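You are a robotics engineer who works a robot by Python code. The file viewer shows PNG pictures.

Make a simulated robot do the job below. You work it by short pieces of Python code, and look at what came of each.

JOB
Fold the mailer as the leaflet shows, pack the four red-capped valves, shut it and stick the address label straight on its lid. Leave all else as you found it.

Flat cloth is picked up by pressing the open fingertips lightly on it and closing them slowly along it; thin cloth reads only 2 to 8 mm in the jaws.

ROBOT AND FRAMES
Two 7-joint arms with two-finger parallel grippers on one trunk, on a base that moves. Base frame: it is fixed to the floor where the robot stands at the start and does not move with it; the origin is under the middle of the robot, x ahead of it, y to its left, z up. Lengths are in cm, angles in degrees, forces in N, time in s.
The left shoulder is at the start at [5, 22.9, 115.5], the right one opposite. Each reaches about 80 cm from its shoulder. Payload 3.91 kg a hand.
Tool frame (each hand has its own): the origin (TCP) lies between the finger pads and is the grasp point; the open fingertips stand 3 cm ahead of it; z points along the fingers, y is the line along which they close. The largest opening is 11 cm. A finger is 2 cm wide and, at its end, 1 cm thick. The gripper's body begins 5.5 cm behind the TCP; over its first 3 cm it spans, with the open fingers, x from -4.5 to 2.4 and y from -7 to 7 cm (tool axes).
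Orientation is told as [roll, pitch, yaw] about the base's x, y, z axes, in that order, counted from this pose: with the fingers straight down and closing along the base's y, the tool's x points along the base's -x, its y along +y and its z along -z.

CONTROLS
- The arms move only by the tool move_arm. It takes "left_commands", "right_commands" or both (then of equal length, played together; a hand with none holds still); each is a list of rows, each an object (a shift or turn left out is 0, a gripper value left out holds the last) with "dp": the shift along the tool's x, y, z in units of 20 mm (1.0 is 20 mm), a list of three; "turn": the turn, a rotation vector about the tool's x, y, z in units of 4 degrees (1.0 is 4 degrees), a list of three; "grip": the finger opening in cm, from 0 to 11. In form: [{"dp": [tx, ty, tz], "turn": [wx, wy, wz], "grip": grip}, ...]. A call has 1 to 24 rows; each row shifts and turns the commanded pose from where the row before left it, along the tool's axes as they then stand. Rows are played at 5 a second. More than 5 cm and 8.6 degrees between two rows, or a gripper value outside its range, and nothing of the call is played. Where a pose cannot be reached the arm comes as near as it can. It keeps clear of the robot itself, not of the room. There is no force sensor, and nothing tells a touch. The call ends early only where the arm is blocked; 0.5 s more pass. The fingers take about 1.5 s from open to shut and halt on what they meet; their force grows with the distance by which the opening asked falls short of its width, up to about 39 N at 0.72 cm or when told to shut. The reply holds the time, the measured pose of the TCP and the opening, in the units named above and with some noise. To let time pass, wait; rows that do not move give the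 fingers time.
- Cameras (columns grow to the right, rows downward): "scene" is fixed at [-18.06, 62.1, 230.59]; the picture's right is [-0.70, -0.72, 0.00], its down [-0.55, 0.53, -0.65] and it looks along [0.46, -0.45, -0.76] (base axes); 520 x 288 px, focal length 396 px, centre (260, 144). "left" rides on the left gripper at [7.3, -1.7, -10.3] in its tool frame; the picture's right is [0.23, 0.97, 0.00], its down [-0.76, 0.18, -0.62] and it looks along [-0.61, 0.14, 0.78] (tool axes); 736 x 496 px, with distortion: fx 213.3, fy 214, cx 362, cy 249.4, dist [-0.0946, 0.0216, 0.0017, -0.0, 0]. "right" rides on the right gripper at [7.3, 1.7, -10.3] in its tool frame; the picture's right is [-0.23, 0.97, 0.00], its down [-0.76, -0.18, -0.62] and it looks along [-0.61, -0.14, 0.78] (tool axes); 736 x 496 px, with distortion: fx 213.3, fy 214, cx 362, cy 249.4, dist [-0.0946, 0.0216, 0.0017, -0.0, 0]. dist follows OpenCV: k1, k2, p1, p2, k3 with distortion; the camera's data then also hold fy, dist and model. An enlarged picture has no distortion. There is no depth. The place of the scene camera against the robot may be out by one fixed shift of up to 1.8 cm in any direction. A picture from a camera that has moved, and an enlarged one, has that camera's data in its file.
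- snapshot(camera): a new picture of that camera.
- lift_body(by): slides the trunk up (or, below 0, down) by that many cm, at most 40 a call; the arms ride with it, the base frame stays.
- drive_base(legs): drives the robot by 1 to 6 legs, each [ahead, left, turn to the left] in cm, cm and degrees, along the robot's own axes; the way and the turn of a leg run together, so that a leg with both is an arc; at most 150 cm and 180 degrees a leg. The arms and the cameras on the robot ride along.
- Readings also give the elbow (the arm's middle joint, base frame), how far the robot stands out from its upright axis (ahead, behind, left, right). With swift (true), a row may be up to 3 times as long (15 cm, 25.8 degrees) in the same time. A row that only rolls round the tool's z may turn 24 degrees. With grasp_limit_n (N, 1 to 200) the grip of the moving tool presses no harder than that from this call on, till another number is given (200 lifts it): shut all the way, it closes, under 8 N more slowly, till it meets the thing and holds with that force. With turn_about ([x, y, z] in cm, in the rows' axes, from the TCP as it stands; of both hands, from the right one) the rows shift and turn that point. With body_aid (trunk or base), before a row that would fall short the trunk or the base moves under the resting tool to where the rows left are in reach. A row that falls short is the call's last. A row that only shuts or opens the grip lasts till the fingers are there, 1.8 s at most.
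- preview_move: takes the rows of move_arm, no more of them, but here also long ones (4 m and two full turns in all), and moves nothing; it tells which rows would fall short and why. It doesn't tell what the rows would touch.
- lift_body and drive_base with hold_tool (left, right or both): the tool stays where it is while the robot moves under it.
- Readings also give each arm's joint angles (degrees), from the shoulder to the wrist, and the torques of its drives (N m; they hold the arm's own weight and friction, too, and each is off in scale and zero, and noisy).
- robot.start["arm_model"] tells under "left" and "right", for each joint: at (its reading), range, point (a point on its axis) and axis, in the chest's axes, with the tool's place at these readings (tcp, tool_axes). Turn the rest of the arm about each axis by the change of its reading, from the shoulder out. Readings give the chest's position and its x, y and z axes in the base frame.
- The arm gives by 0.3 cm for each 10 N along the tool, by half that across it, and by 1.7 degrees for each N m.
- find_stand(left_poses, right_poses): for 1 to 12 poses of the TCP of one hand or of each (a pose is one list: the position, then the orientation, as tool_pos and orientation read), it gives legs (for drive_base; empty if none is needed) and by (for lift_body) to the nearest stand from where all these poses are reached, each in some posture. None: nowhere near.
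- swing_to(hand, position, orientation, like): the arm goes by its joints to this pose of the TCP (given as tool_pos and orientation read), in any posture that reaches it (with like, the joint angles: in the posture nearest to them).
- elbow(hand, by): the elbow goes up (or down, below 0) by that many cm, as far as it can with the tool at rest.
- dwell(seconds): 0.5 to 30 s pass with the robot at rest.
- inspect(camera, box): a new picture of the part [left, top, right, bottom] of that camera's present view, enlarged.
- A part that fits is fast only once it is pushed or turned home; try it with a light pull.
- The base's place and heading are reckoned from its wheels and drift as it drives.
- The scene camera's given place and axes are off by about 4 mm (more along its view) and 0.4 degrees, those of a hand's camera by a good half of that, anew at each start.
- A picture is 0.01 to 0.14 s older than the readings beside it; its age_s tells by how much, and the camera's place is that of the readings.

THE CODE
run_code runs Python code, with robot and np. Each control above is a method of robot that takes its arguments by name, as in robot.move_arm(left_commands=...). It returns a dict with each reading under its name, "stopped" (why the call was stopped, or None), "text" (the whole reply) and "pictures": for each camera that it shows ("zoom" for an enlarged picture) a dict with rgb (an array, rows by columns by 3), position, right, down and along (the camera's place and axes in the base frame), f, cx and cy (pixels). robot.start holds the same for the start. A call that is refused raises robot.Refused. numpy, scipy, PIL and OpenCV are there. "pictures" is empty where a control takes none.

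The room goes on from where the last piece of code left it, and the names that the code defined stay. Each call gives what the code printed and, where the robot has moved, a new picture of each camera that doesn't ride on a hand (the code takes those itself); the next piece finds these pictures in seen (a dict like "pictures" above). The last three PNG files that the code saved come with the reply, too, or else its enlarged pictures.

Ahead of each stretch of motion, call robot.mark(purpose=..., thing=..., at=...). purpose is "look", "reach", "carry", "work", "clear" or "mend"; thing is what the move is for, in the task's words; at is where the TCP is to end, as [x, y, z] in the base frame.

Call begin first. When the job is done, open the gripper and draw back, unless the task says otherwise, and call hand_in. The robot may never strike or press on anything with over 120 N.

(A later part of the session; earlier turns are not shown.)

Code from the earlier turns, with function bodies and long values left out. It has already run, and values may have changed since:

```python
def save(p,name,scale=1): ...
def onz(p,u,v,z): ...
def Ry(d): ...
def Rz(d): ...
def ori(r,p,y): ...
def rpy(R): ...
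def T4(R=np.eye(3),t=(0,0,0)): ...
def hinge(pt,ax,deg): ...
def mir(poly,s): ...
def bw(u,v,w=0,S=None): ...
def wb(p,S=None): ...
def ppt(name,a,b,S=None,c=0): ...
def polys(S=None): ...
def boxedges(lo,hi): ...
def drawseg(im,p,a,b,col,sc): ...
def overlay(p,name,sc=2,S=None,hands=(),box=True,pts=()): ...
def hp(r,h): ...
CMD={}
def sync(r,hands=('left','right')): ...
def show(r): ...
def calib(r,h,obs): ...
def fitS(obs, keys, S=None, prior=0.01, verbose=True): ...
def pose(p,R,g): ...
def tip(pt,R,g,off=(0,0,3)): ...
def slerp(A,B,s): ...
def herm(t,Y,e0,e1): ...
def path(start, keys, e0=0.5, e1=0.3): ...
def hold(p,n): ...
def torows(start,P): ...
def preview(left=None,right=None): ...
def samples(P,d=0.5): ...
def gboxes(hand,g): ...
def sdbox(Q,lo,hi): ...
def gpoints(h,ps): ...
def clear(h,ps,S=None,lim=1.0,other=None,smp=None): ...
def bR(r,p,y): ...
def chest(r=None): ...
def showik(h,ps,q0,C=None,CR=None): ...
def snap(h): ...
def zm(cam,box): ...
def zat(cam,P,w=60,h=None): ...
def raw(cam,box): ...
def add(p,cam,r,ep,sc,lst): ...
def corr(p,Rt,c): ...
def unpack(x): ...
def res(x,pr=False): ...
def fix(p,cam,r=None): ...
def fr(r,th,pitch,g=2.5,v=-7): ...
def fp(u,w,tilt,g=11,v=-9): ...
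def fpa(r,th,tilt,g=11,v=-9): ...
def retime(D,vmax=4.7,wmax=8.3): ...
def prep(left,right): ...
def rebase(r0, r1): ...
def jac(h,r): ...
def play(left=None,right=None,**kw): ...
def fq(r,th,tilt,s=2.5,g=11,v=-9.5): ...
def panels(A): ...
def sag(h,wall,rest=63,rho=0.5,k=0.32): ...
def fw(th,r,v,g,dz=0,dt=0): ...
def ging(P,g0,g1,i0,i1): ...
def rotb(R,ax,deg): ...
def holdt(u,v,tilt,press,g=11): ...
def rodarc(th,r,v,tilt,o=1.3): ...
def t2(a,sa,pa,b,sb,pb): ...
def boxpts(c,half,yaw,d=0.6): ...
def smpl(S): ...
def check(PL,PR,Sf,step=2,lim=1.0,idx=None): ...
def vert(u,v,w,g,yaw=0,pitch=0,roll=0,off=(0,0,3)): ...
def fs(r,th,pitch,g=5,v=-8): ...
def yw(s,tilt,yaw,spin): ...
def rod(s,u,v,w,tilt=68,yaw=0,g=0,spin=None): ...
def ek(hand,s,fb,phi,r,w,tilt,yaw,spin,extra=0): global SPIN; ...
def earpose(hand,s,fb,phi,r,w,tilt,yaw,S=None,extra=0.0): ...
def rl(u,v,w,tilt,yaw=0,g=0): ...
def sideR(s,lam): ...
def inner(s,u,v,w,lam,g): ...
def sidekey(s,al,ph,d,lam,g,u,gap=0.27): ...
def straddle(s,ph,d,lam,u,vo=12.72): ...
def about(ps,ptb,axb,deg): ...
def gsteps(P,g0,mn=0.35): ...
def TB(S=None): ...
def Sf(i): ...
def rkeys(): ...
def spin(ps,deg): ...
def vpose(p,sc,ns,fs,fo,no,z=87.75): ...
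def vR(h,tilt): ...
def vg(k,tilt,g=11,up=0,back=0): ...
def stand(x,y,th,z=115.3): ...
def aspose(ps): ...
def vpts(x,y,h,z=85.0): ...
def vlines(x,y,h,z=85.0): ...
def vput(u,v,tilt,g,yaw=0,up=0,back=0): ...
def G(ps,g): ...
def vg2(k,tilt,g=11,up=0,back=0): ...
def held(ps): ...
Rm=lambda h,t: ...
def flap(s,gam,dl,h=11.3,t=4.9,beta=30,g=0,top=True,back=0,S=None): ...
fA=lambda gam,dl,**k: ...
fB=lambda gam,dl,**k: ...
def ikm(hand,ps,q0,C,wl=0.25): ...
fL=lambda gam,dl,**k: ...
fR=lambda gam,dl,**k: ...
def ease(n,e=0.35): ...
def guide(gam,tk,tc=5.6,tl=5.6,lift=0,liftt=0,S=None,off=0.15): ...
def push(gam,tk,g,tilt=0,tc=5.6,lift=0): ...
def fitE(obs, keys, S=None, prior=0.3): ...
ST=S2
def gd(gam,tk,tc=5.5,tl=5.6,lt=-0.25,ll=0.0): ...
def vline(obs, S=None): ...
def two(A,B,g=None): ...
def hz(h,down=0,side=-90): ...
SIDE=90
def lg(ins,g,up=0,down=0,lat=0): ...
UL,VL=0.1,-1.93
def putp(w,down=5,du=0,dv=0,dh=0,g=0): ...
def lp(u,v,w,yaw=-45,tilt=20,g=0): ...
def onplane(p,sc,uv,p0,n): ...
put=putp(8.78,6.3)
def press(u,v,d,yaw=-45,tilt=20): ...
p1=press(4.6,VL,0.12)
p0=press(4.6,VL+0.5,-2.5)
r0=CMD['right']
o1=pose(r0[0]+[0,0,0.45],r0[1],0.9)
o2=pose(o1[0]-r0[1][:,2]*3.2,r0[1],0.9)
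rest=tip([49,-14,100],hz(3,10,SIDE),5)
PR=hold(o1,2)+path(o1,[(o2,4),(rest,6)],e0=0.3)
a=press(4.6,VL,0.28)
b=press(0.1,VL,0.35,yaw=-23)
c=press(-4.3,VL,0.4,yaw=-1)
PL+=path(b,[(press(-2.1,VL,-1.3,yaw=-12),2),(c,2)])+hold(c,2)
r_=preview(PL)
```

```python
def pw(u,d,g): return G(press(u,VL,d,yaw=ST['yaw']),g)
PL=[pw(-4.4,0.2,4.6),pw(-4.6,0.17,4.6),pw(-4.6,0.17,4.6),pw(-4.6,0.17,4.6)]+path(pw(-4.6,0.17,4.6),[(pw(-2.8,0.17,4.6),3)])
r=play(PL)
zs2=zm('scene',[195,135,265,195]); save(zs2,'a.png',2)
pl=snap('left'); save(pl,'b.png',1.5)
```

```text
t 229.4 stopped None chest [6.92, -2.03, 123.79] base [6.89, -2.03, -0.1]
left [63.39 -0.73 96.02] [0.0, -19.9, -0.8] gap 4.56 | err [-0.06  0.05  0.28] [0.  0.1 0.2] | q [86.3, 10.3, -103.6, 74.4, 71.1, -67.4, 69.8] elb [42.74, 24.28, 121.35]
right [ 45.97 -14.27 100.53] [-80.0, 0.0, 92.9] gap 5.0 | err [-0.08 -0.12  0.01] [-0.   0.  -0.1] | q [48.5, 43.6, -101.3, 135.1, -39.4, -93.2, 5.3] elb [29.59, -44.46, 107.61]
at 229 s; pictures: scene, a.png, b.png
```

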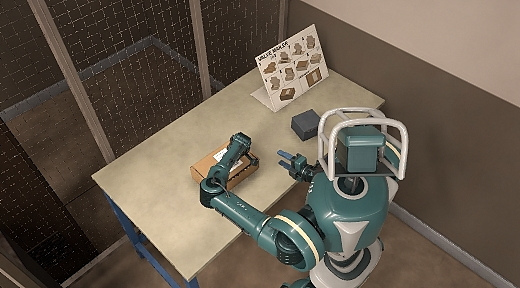

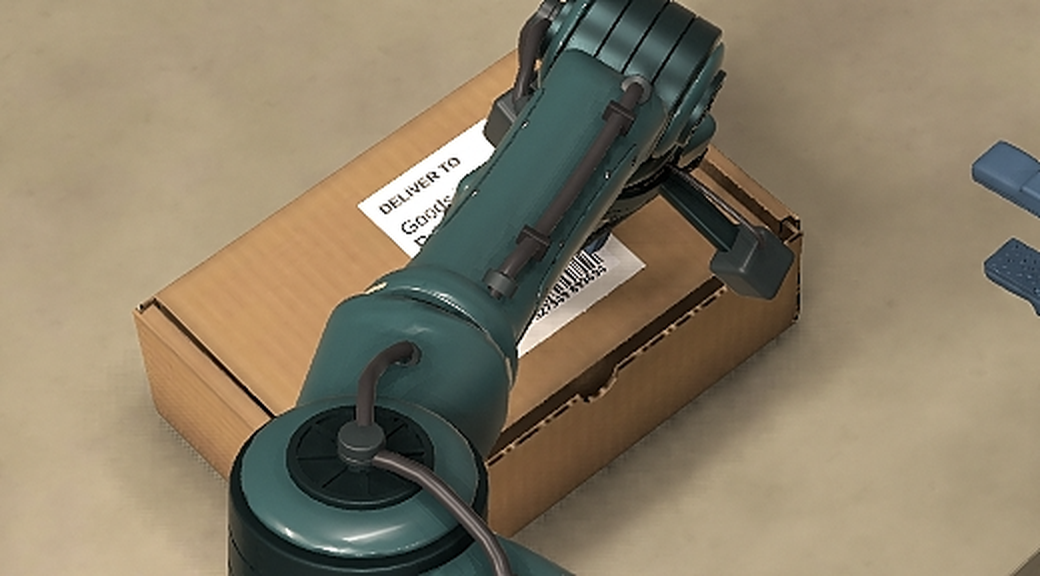

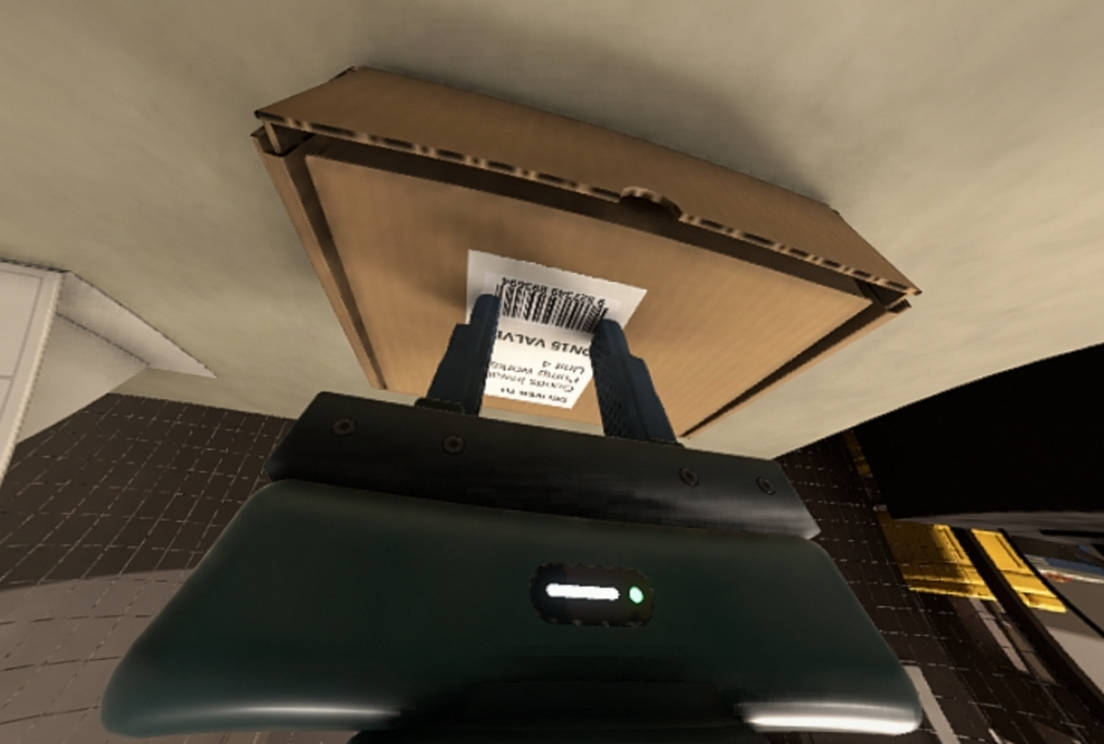

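```python
PL=path(CMD['left'],[(pw(-1.5,-1.2,4.6),2),(pw(4.3,-1.0,4.6),3),(pw(5.0,0.1,4.6),2)])+[pw(5.0,0.12,4.6)]
PL+=[pw(5.0-9.5*s,0.12+0.04*s,4.6) for s in ease(8,0.4)]
out=tip([53,24,106],Rz(-20)@Ry(-20)@ori(0,0,0),8)
robot.mark(purpose='work',thing='the address label, smoothed down',at=[float(x) for x in PL[-1][0]])
r=play(PL)
zs2=zm('scene',[195,135,265,195]); save(zs2,'a.png',2)
pl=snap('left'); save(pl,'b.png',1.5)
```

```text
t 233.1 stopped None chest [6.95, -2.0, 123.39] base [6.89, -2.03, -0.1]
left [61.73 -0.72 95.97] [0.1, -20.4, -0.7] gap 4.55 | err [-0.02  0.03  0.27] [ 0.1 -0.4  0.3] | q [88.2, 11.7, -105.3, 79.9, 70.6, -67.6, 74.2] elb [42.38, 25.45, 121.9]
right [ 45.99 -14.25 100.48] [-79.9, 0.0, 92.9] gap 5.0 | err [-0.06 -0.1  -0.04] [-0.   0.1 -0.1] | q [49.1, 43.7, -101.1, 135.8, -38.7, -93.6, 4.8] elb [29.51, -45.14, 107.4]
at 233 s; pictures: scene, a.png, b.png
```

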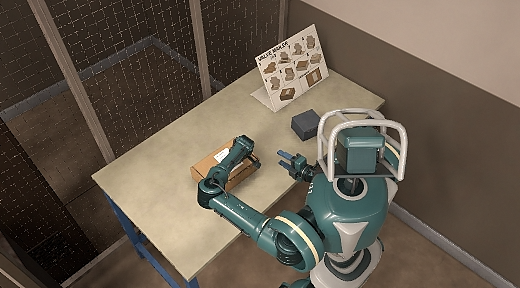

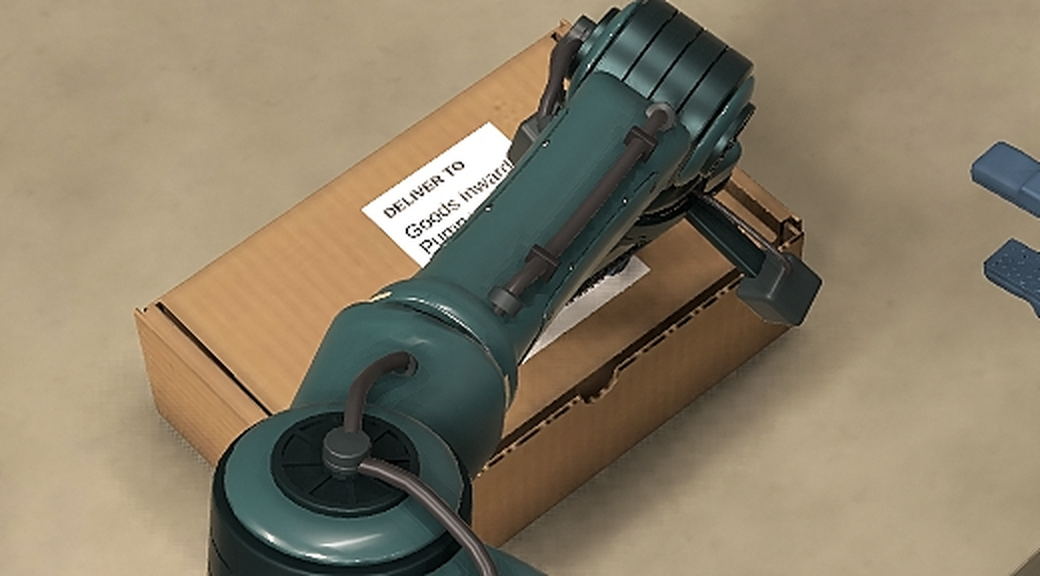

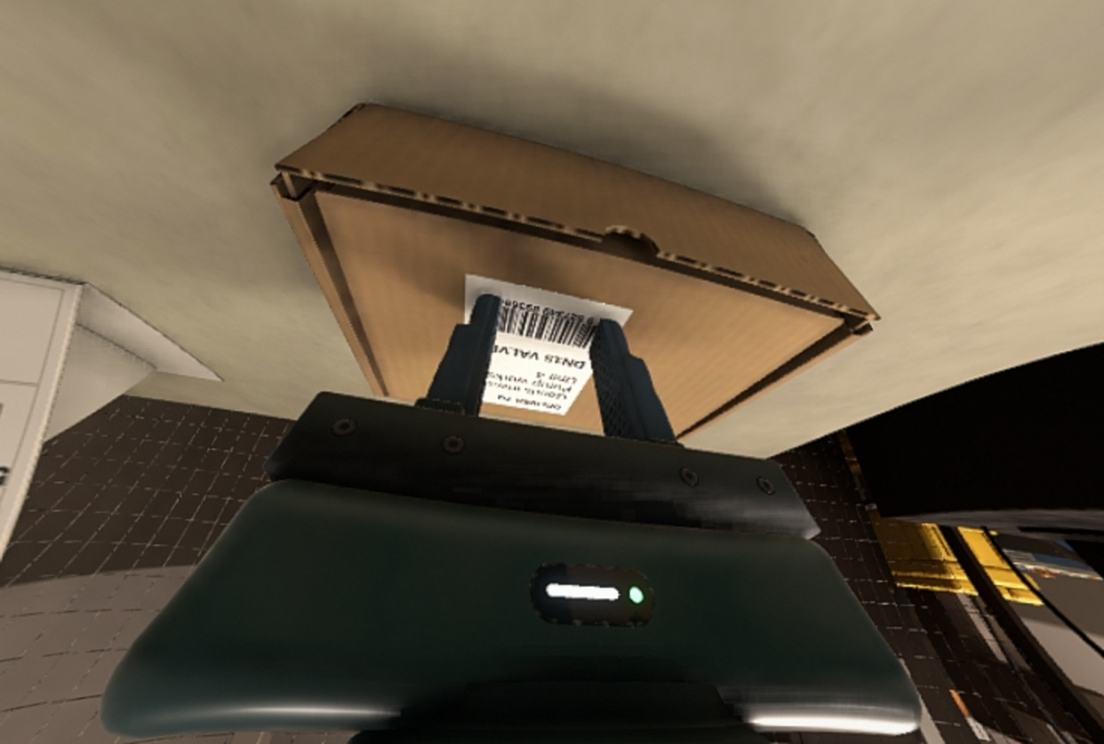

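```python
l0=CMD['left']; out=tip([50,22,105],Rz(-25)@Ry(-25)@ori(0,0,0),9)
PL=path(l0,[(pose(l0[0]+[-0.8,0.3,3.5],l0[1],4.6),3),(out,8)])
r_=preview(PL)
if 'every row' in r_['text']:
    robot.mark(purpose='clear',thing='the shut and labelled mailer',at=[float(x) for x in out[0]])
    r=play(PL)
zs3=zm('scene',[185,130,270,205]); save(zs3,'a.png',2)
zl3=zat('left',bw(0,0,6),110); save(zl3,'b.png',1.5)
zr3=zat('right',bw(-4,-3,5),150); save(zr3,'c.png',1.5)
```

```text
preview(11): every row is in reach
t 235.7 stopped None chest [6.86, -2.03, 123.97] base [6.89, -2.03, -0.1]
left [ 48.84  22.57 107.65] [0.2, -25.2, -25.2] gap 8.96 | err [-0.01  0.03 -0.07] [ 0.1 -0.3 -0.1] | q [101.7, 71.7, -100.8, 128.4, 79.0, -66.7, 34.2] elb [23.15, 49.73, 126.15]
right [ 45.96 -14.28 100.44] [-80.0, 0.0, 92.9] gap 5.0 | err [-0.09 -0.13 -0.08] [-0.   0.  -0.1] | q [48.7, 43.6, -101.6, 134.9, -39.4, -93.2, 5.6] elb [29.57, -44.82, 107.75]
at 236 s; pictures: scene, a.png, b.png, c.png
```

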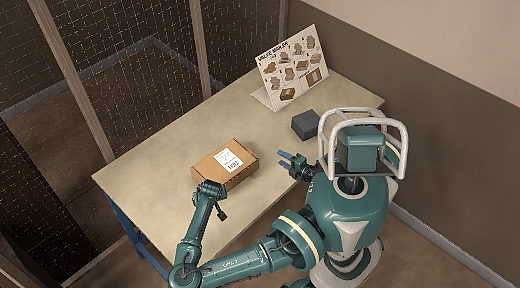

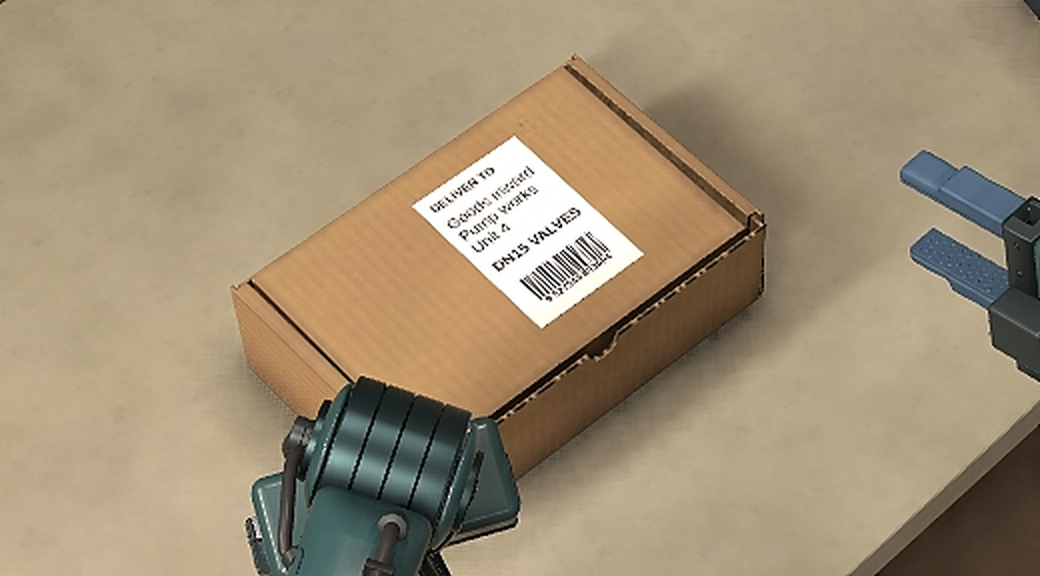

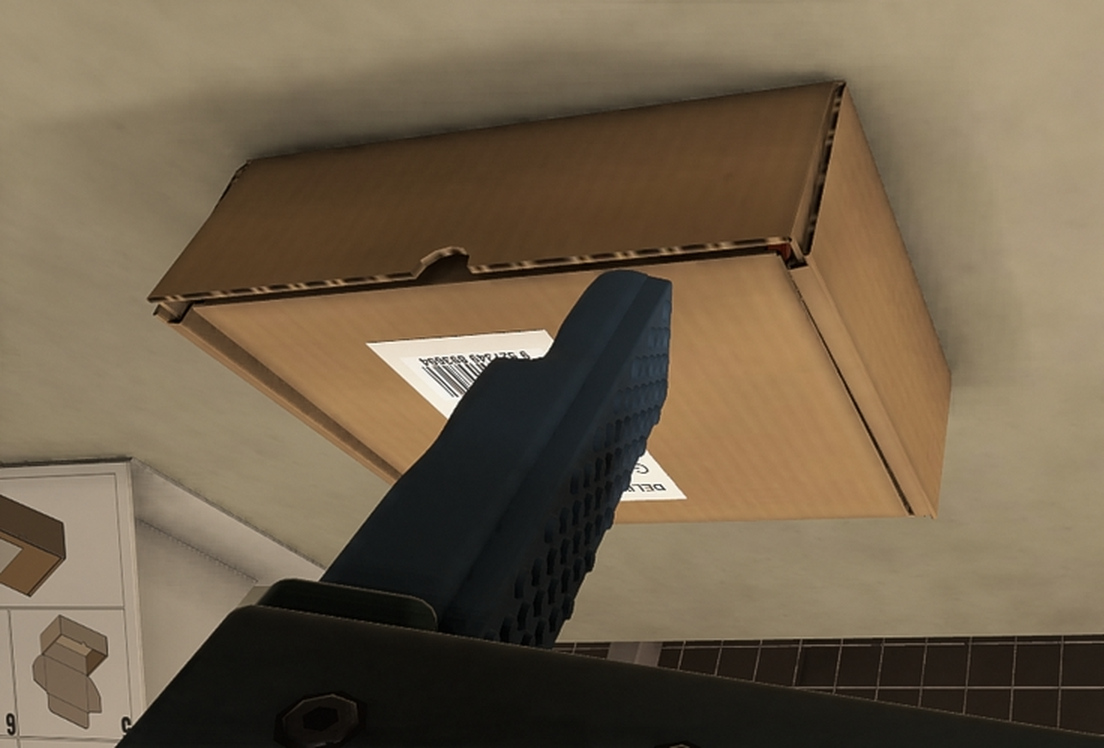

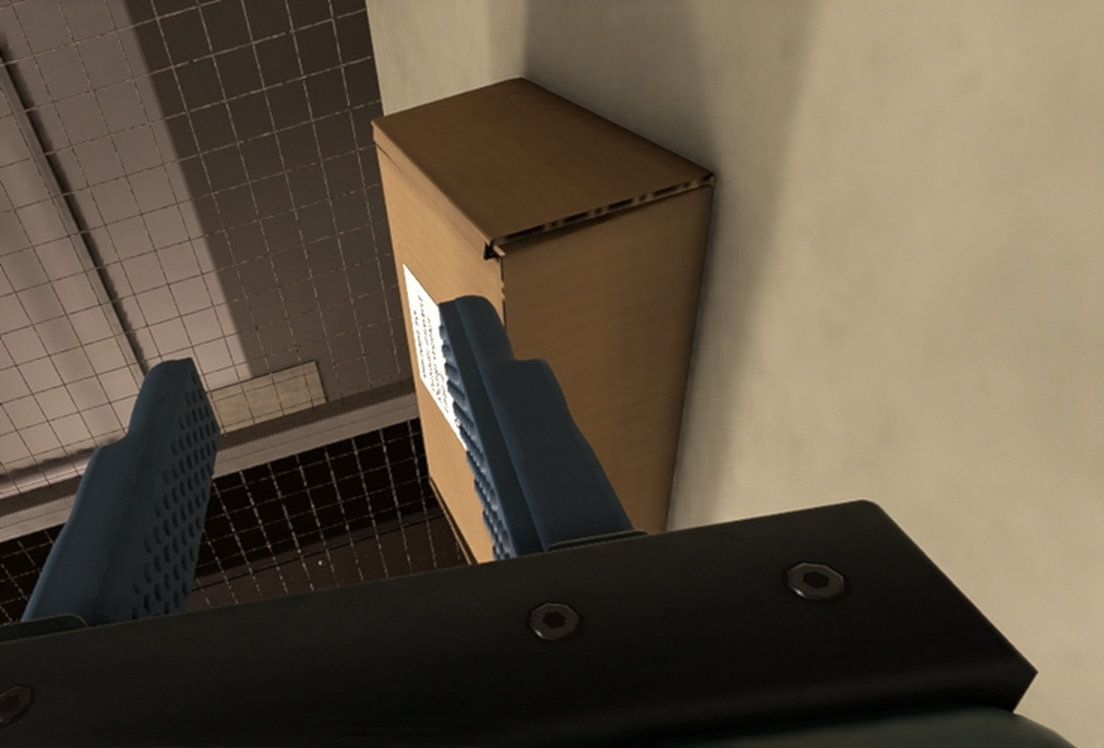

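```python
p0=bw(8.2,0,7.86); n=Rz(ST['yaw'])@np.array([-0.032,0,1])
L_={k:wb(onplane(zs3,2,v,p0,n)) for k,v in dict(nl=(541,327),nr=(643,255),fr=(515,136),fl=(412,206)).items()}
B_={k:wb(onz(zs3,v[0]/2,v[1]/2,85.28+7.78)) for k,v in dict(BL=(232,288),BR=(574,53),FR=(764,213)).items()}
c=sum(L_.values())/4; cb=(B_['BL']+B_['FR'])/2; ang=lambda d:np.degrees(np.arctan2(d[1],d[0]))
print('label centre from box centre',(c-cb)[:2].round(2),'(leaflet 0.09,-1.93)')
print('angle',(ang(L_['fr']+L_['fl']-L_['nr']-L_['nl'])-ang(B_['BR']-B_['FR'])).round(2),(ang(L_['fl']+L_['nl']-L_['fr']-L_['nr'])-ang(B_['BL']-B_['BR'])).round(2))
zd3=zm('scene',[296,108,336,142]); save(zd3,'a.png',2)
za3=zm('scene',[250,20,335,115]); save(za3,'b.png',2.5)
```

```text
label centre from box centre [ 0.19 -2.11] (leaflet 0.09,-1.93)
angle -0.38 -0.92
at 236 s; pictures: a.png, b.png
```

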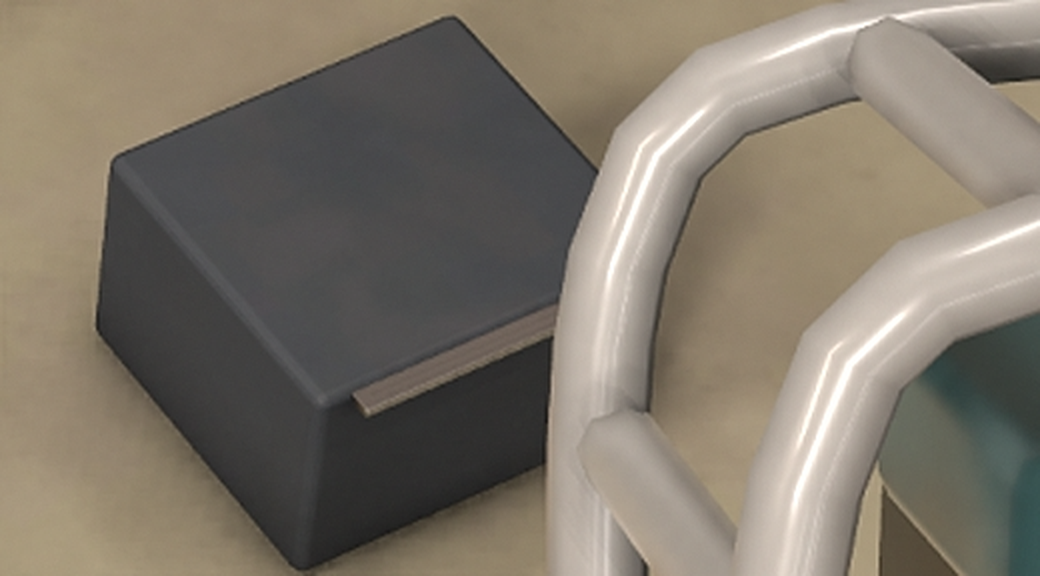

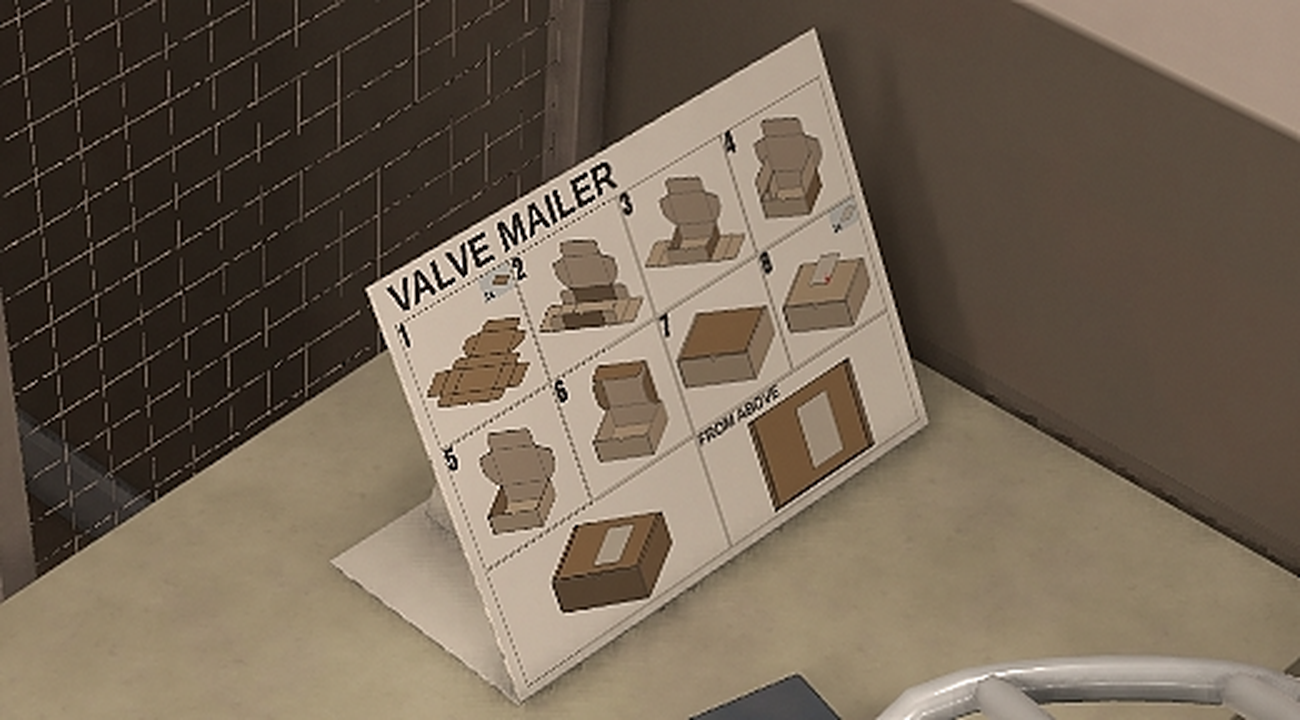

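Request:
hand_in()

```text
Handed in.
```

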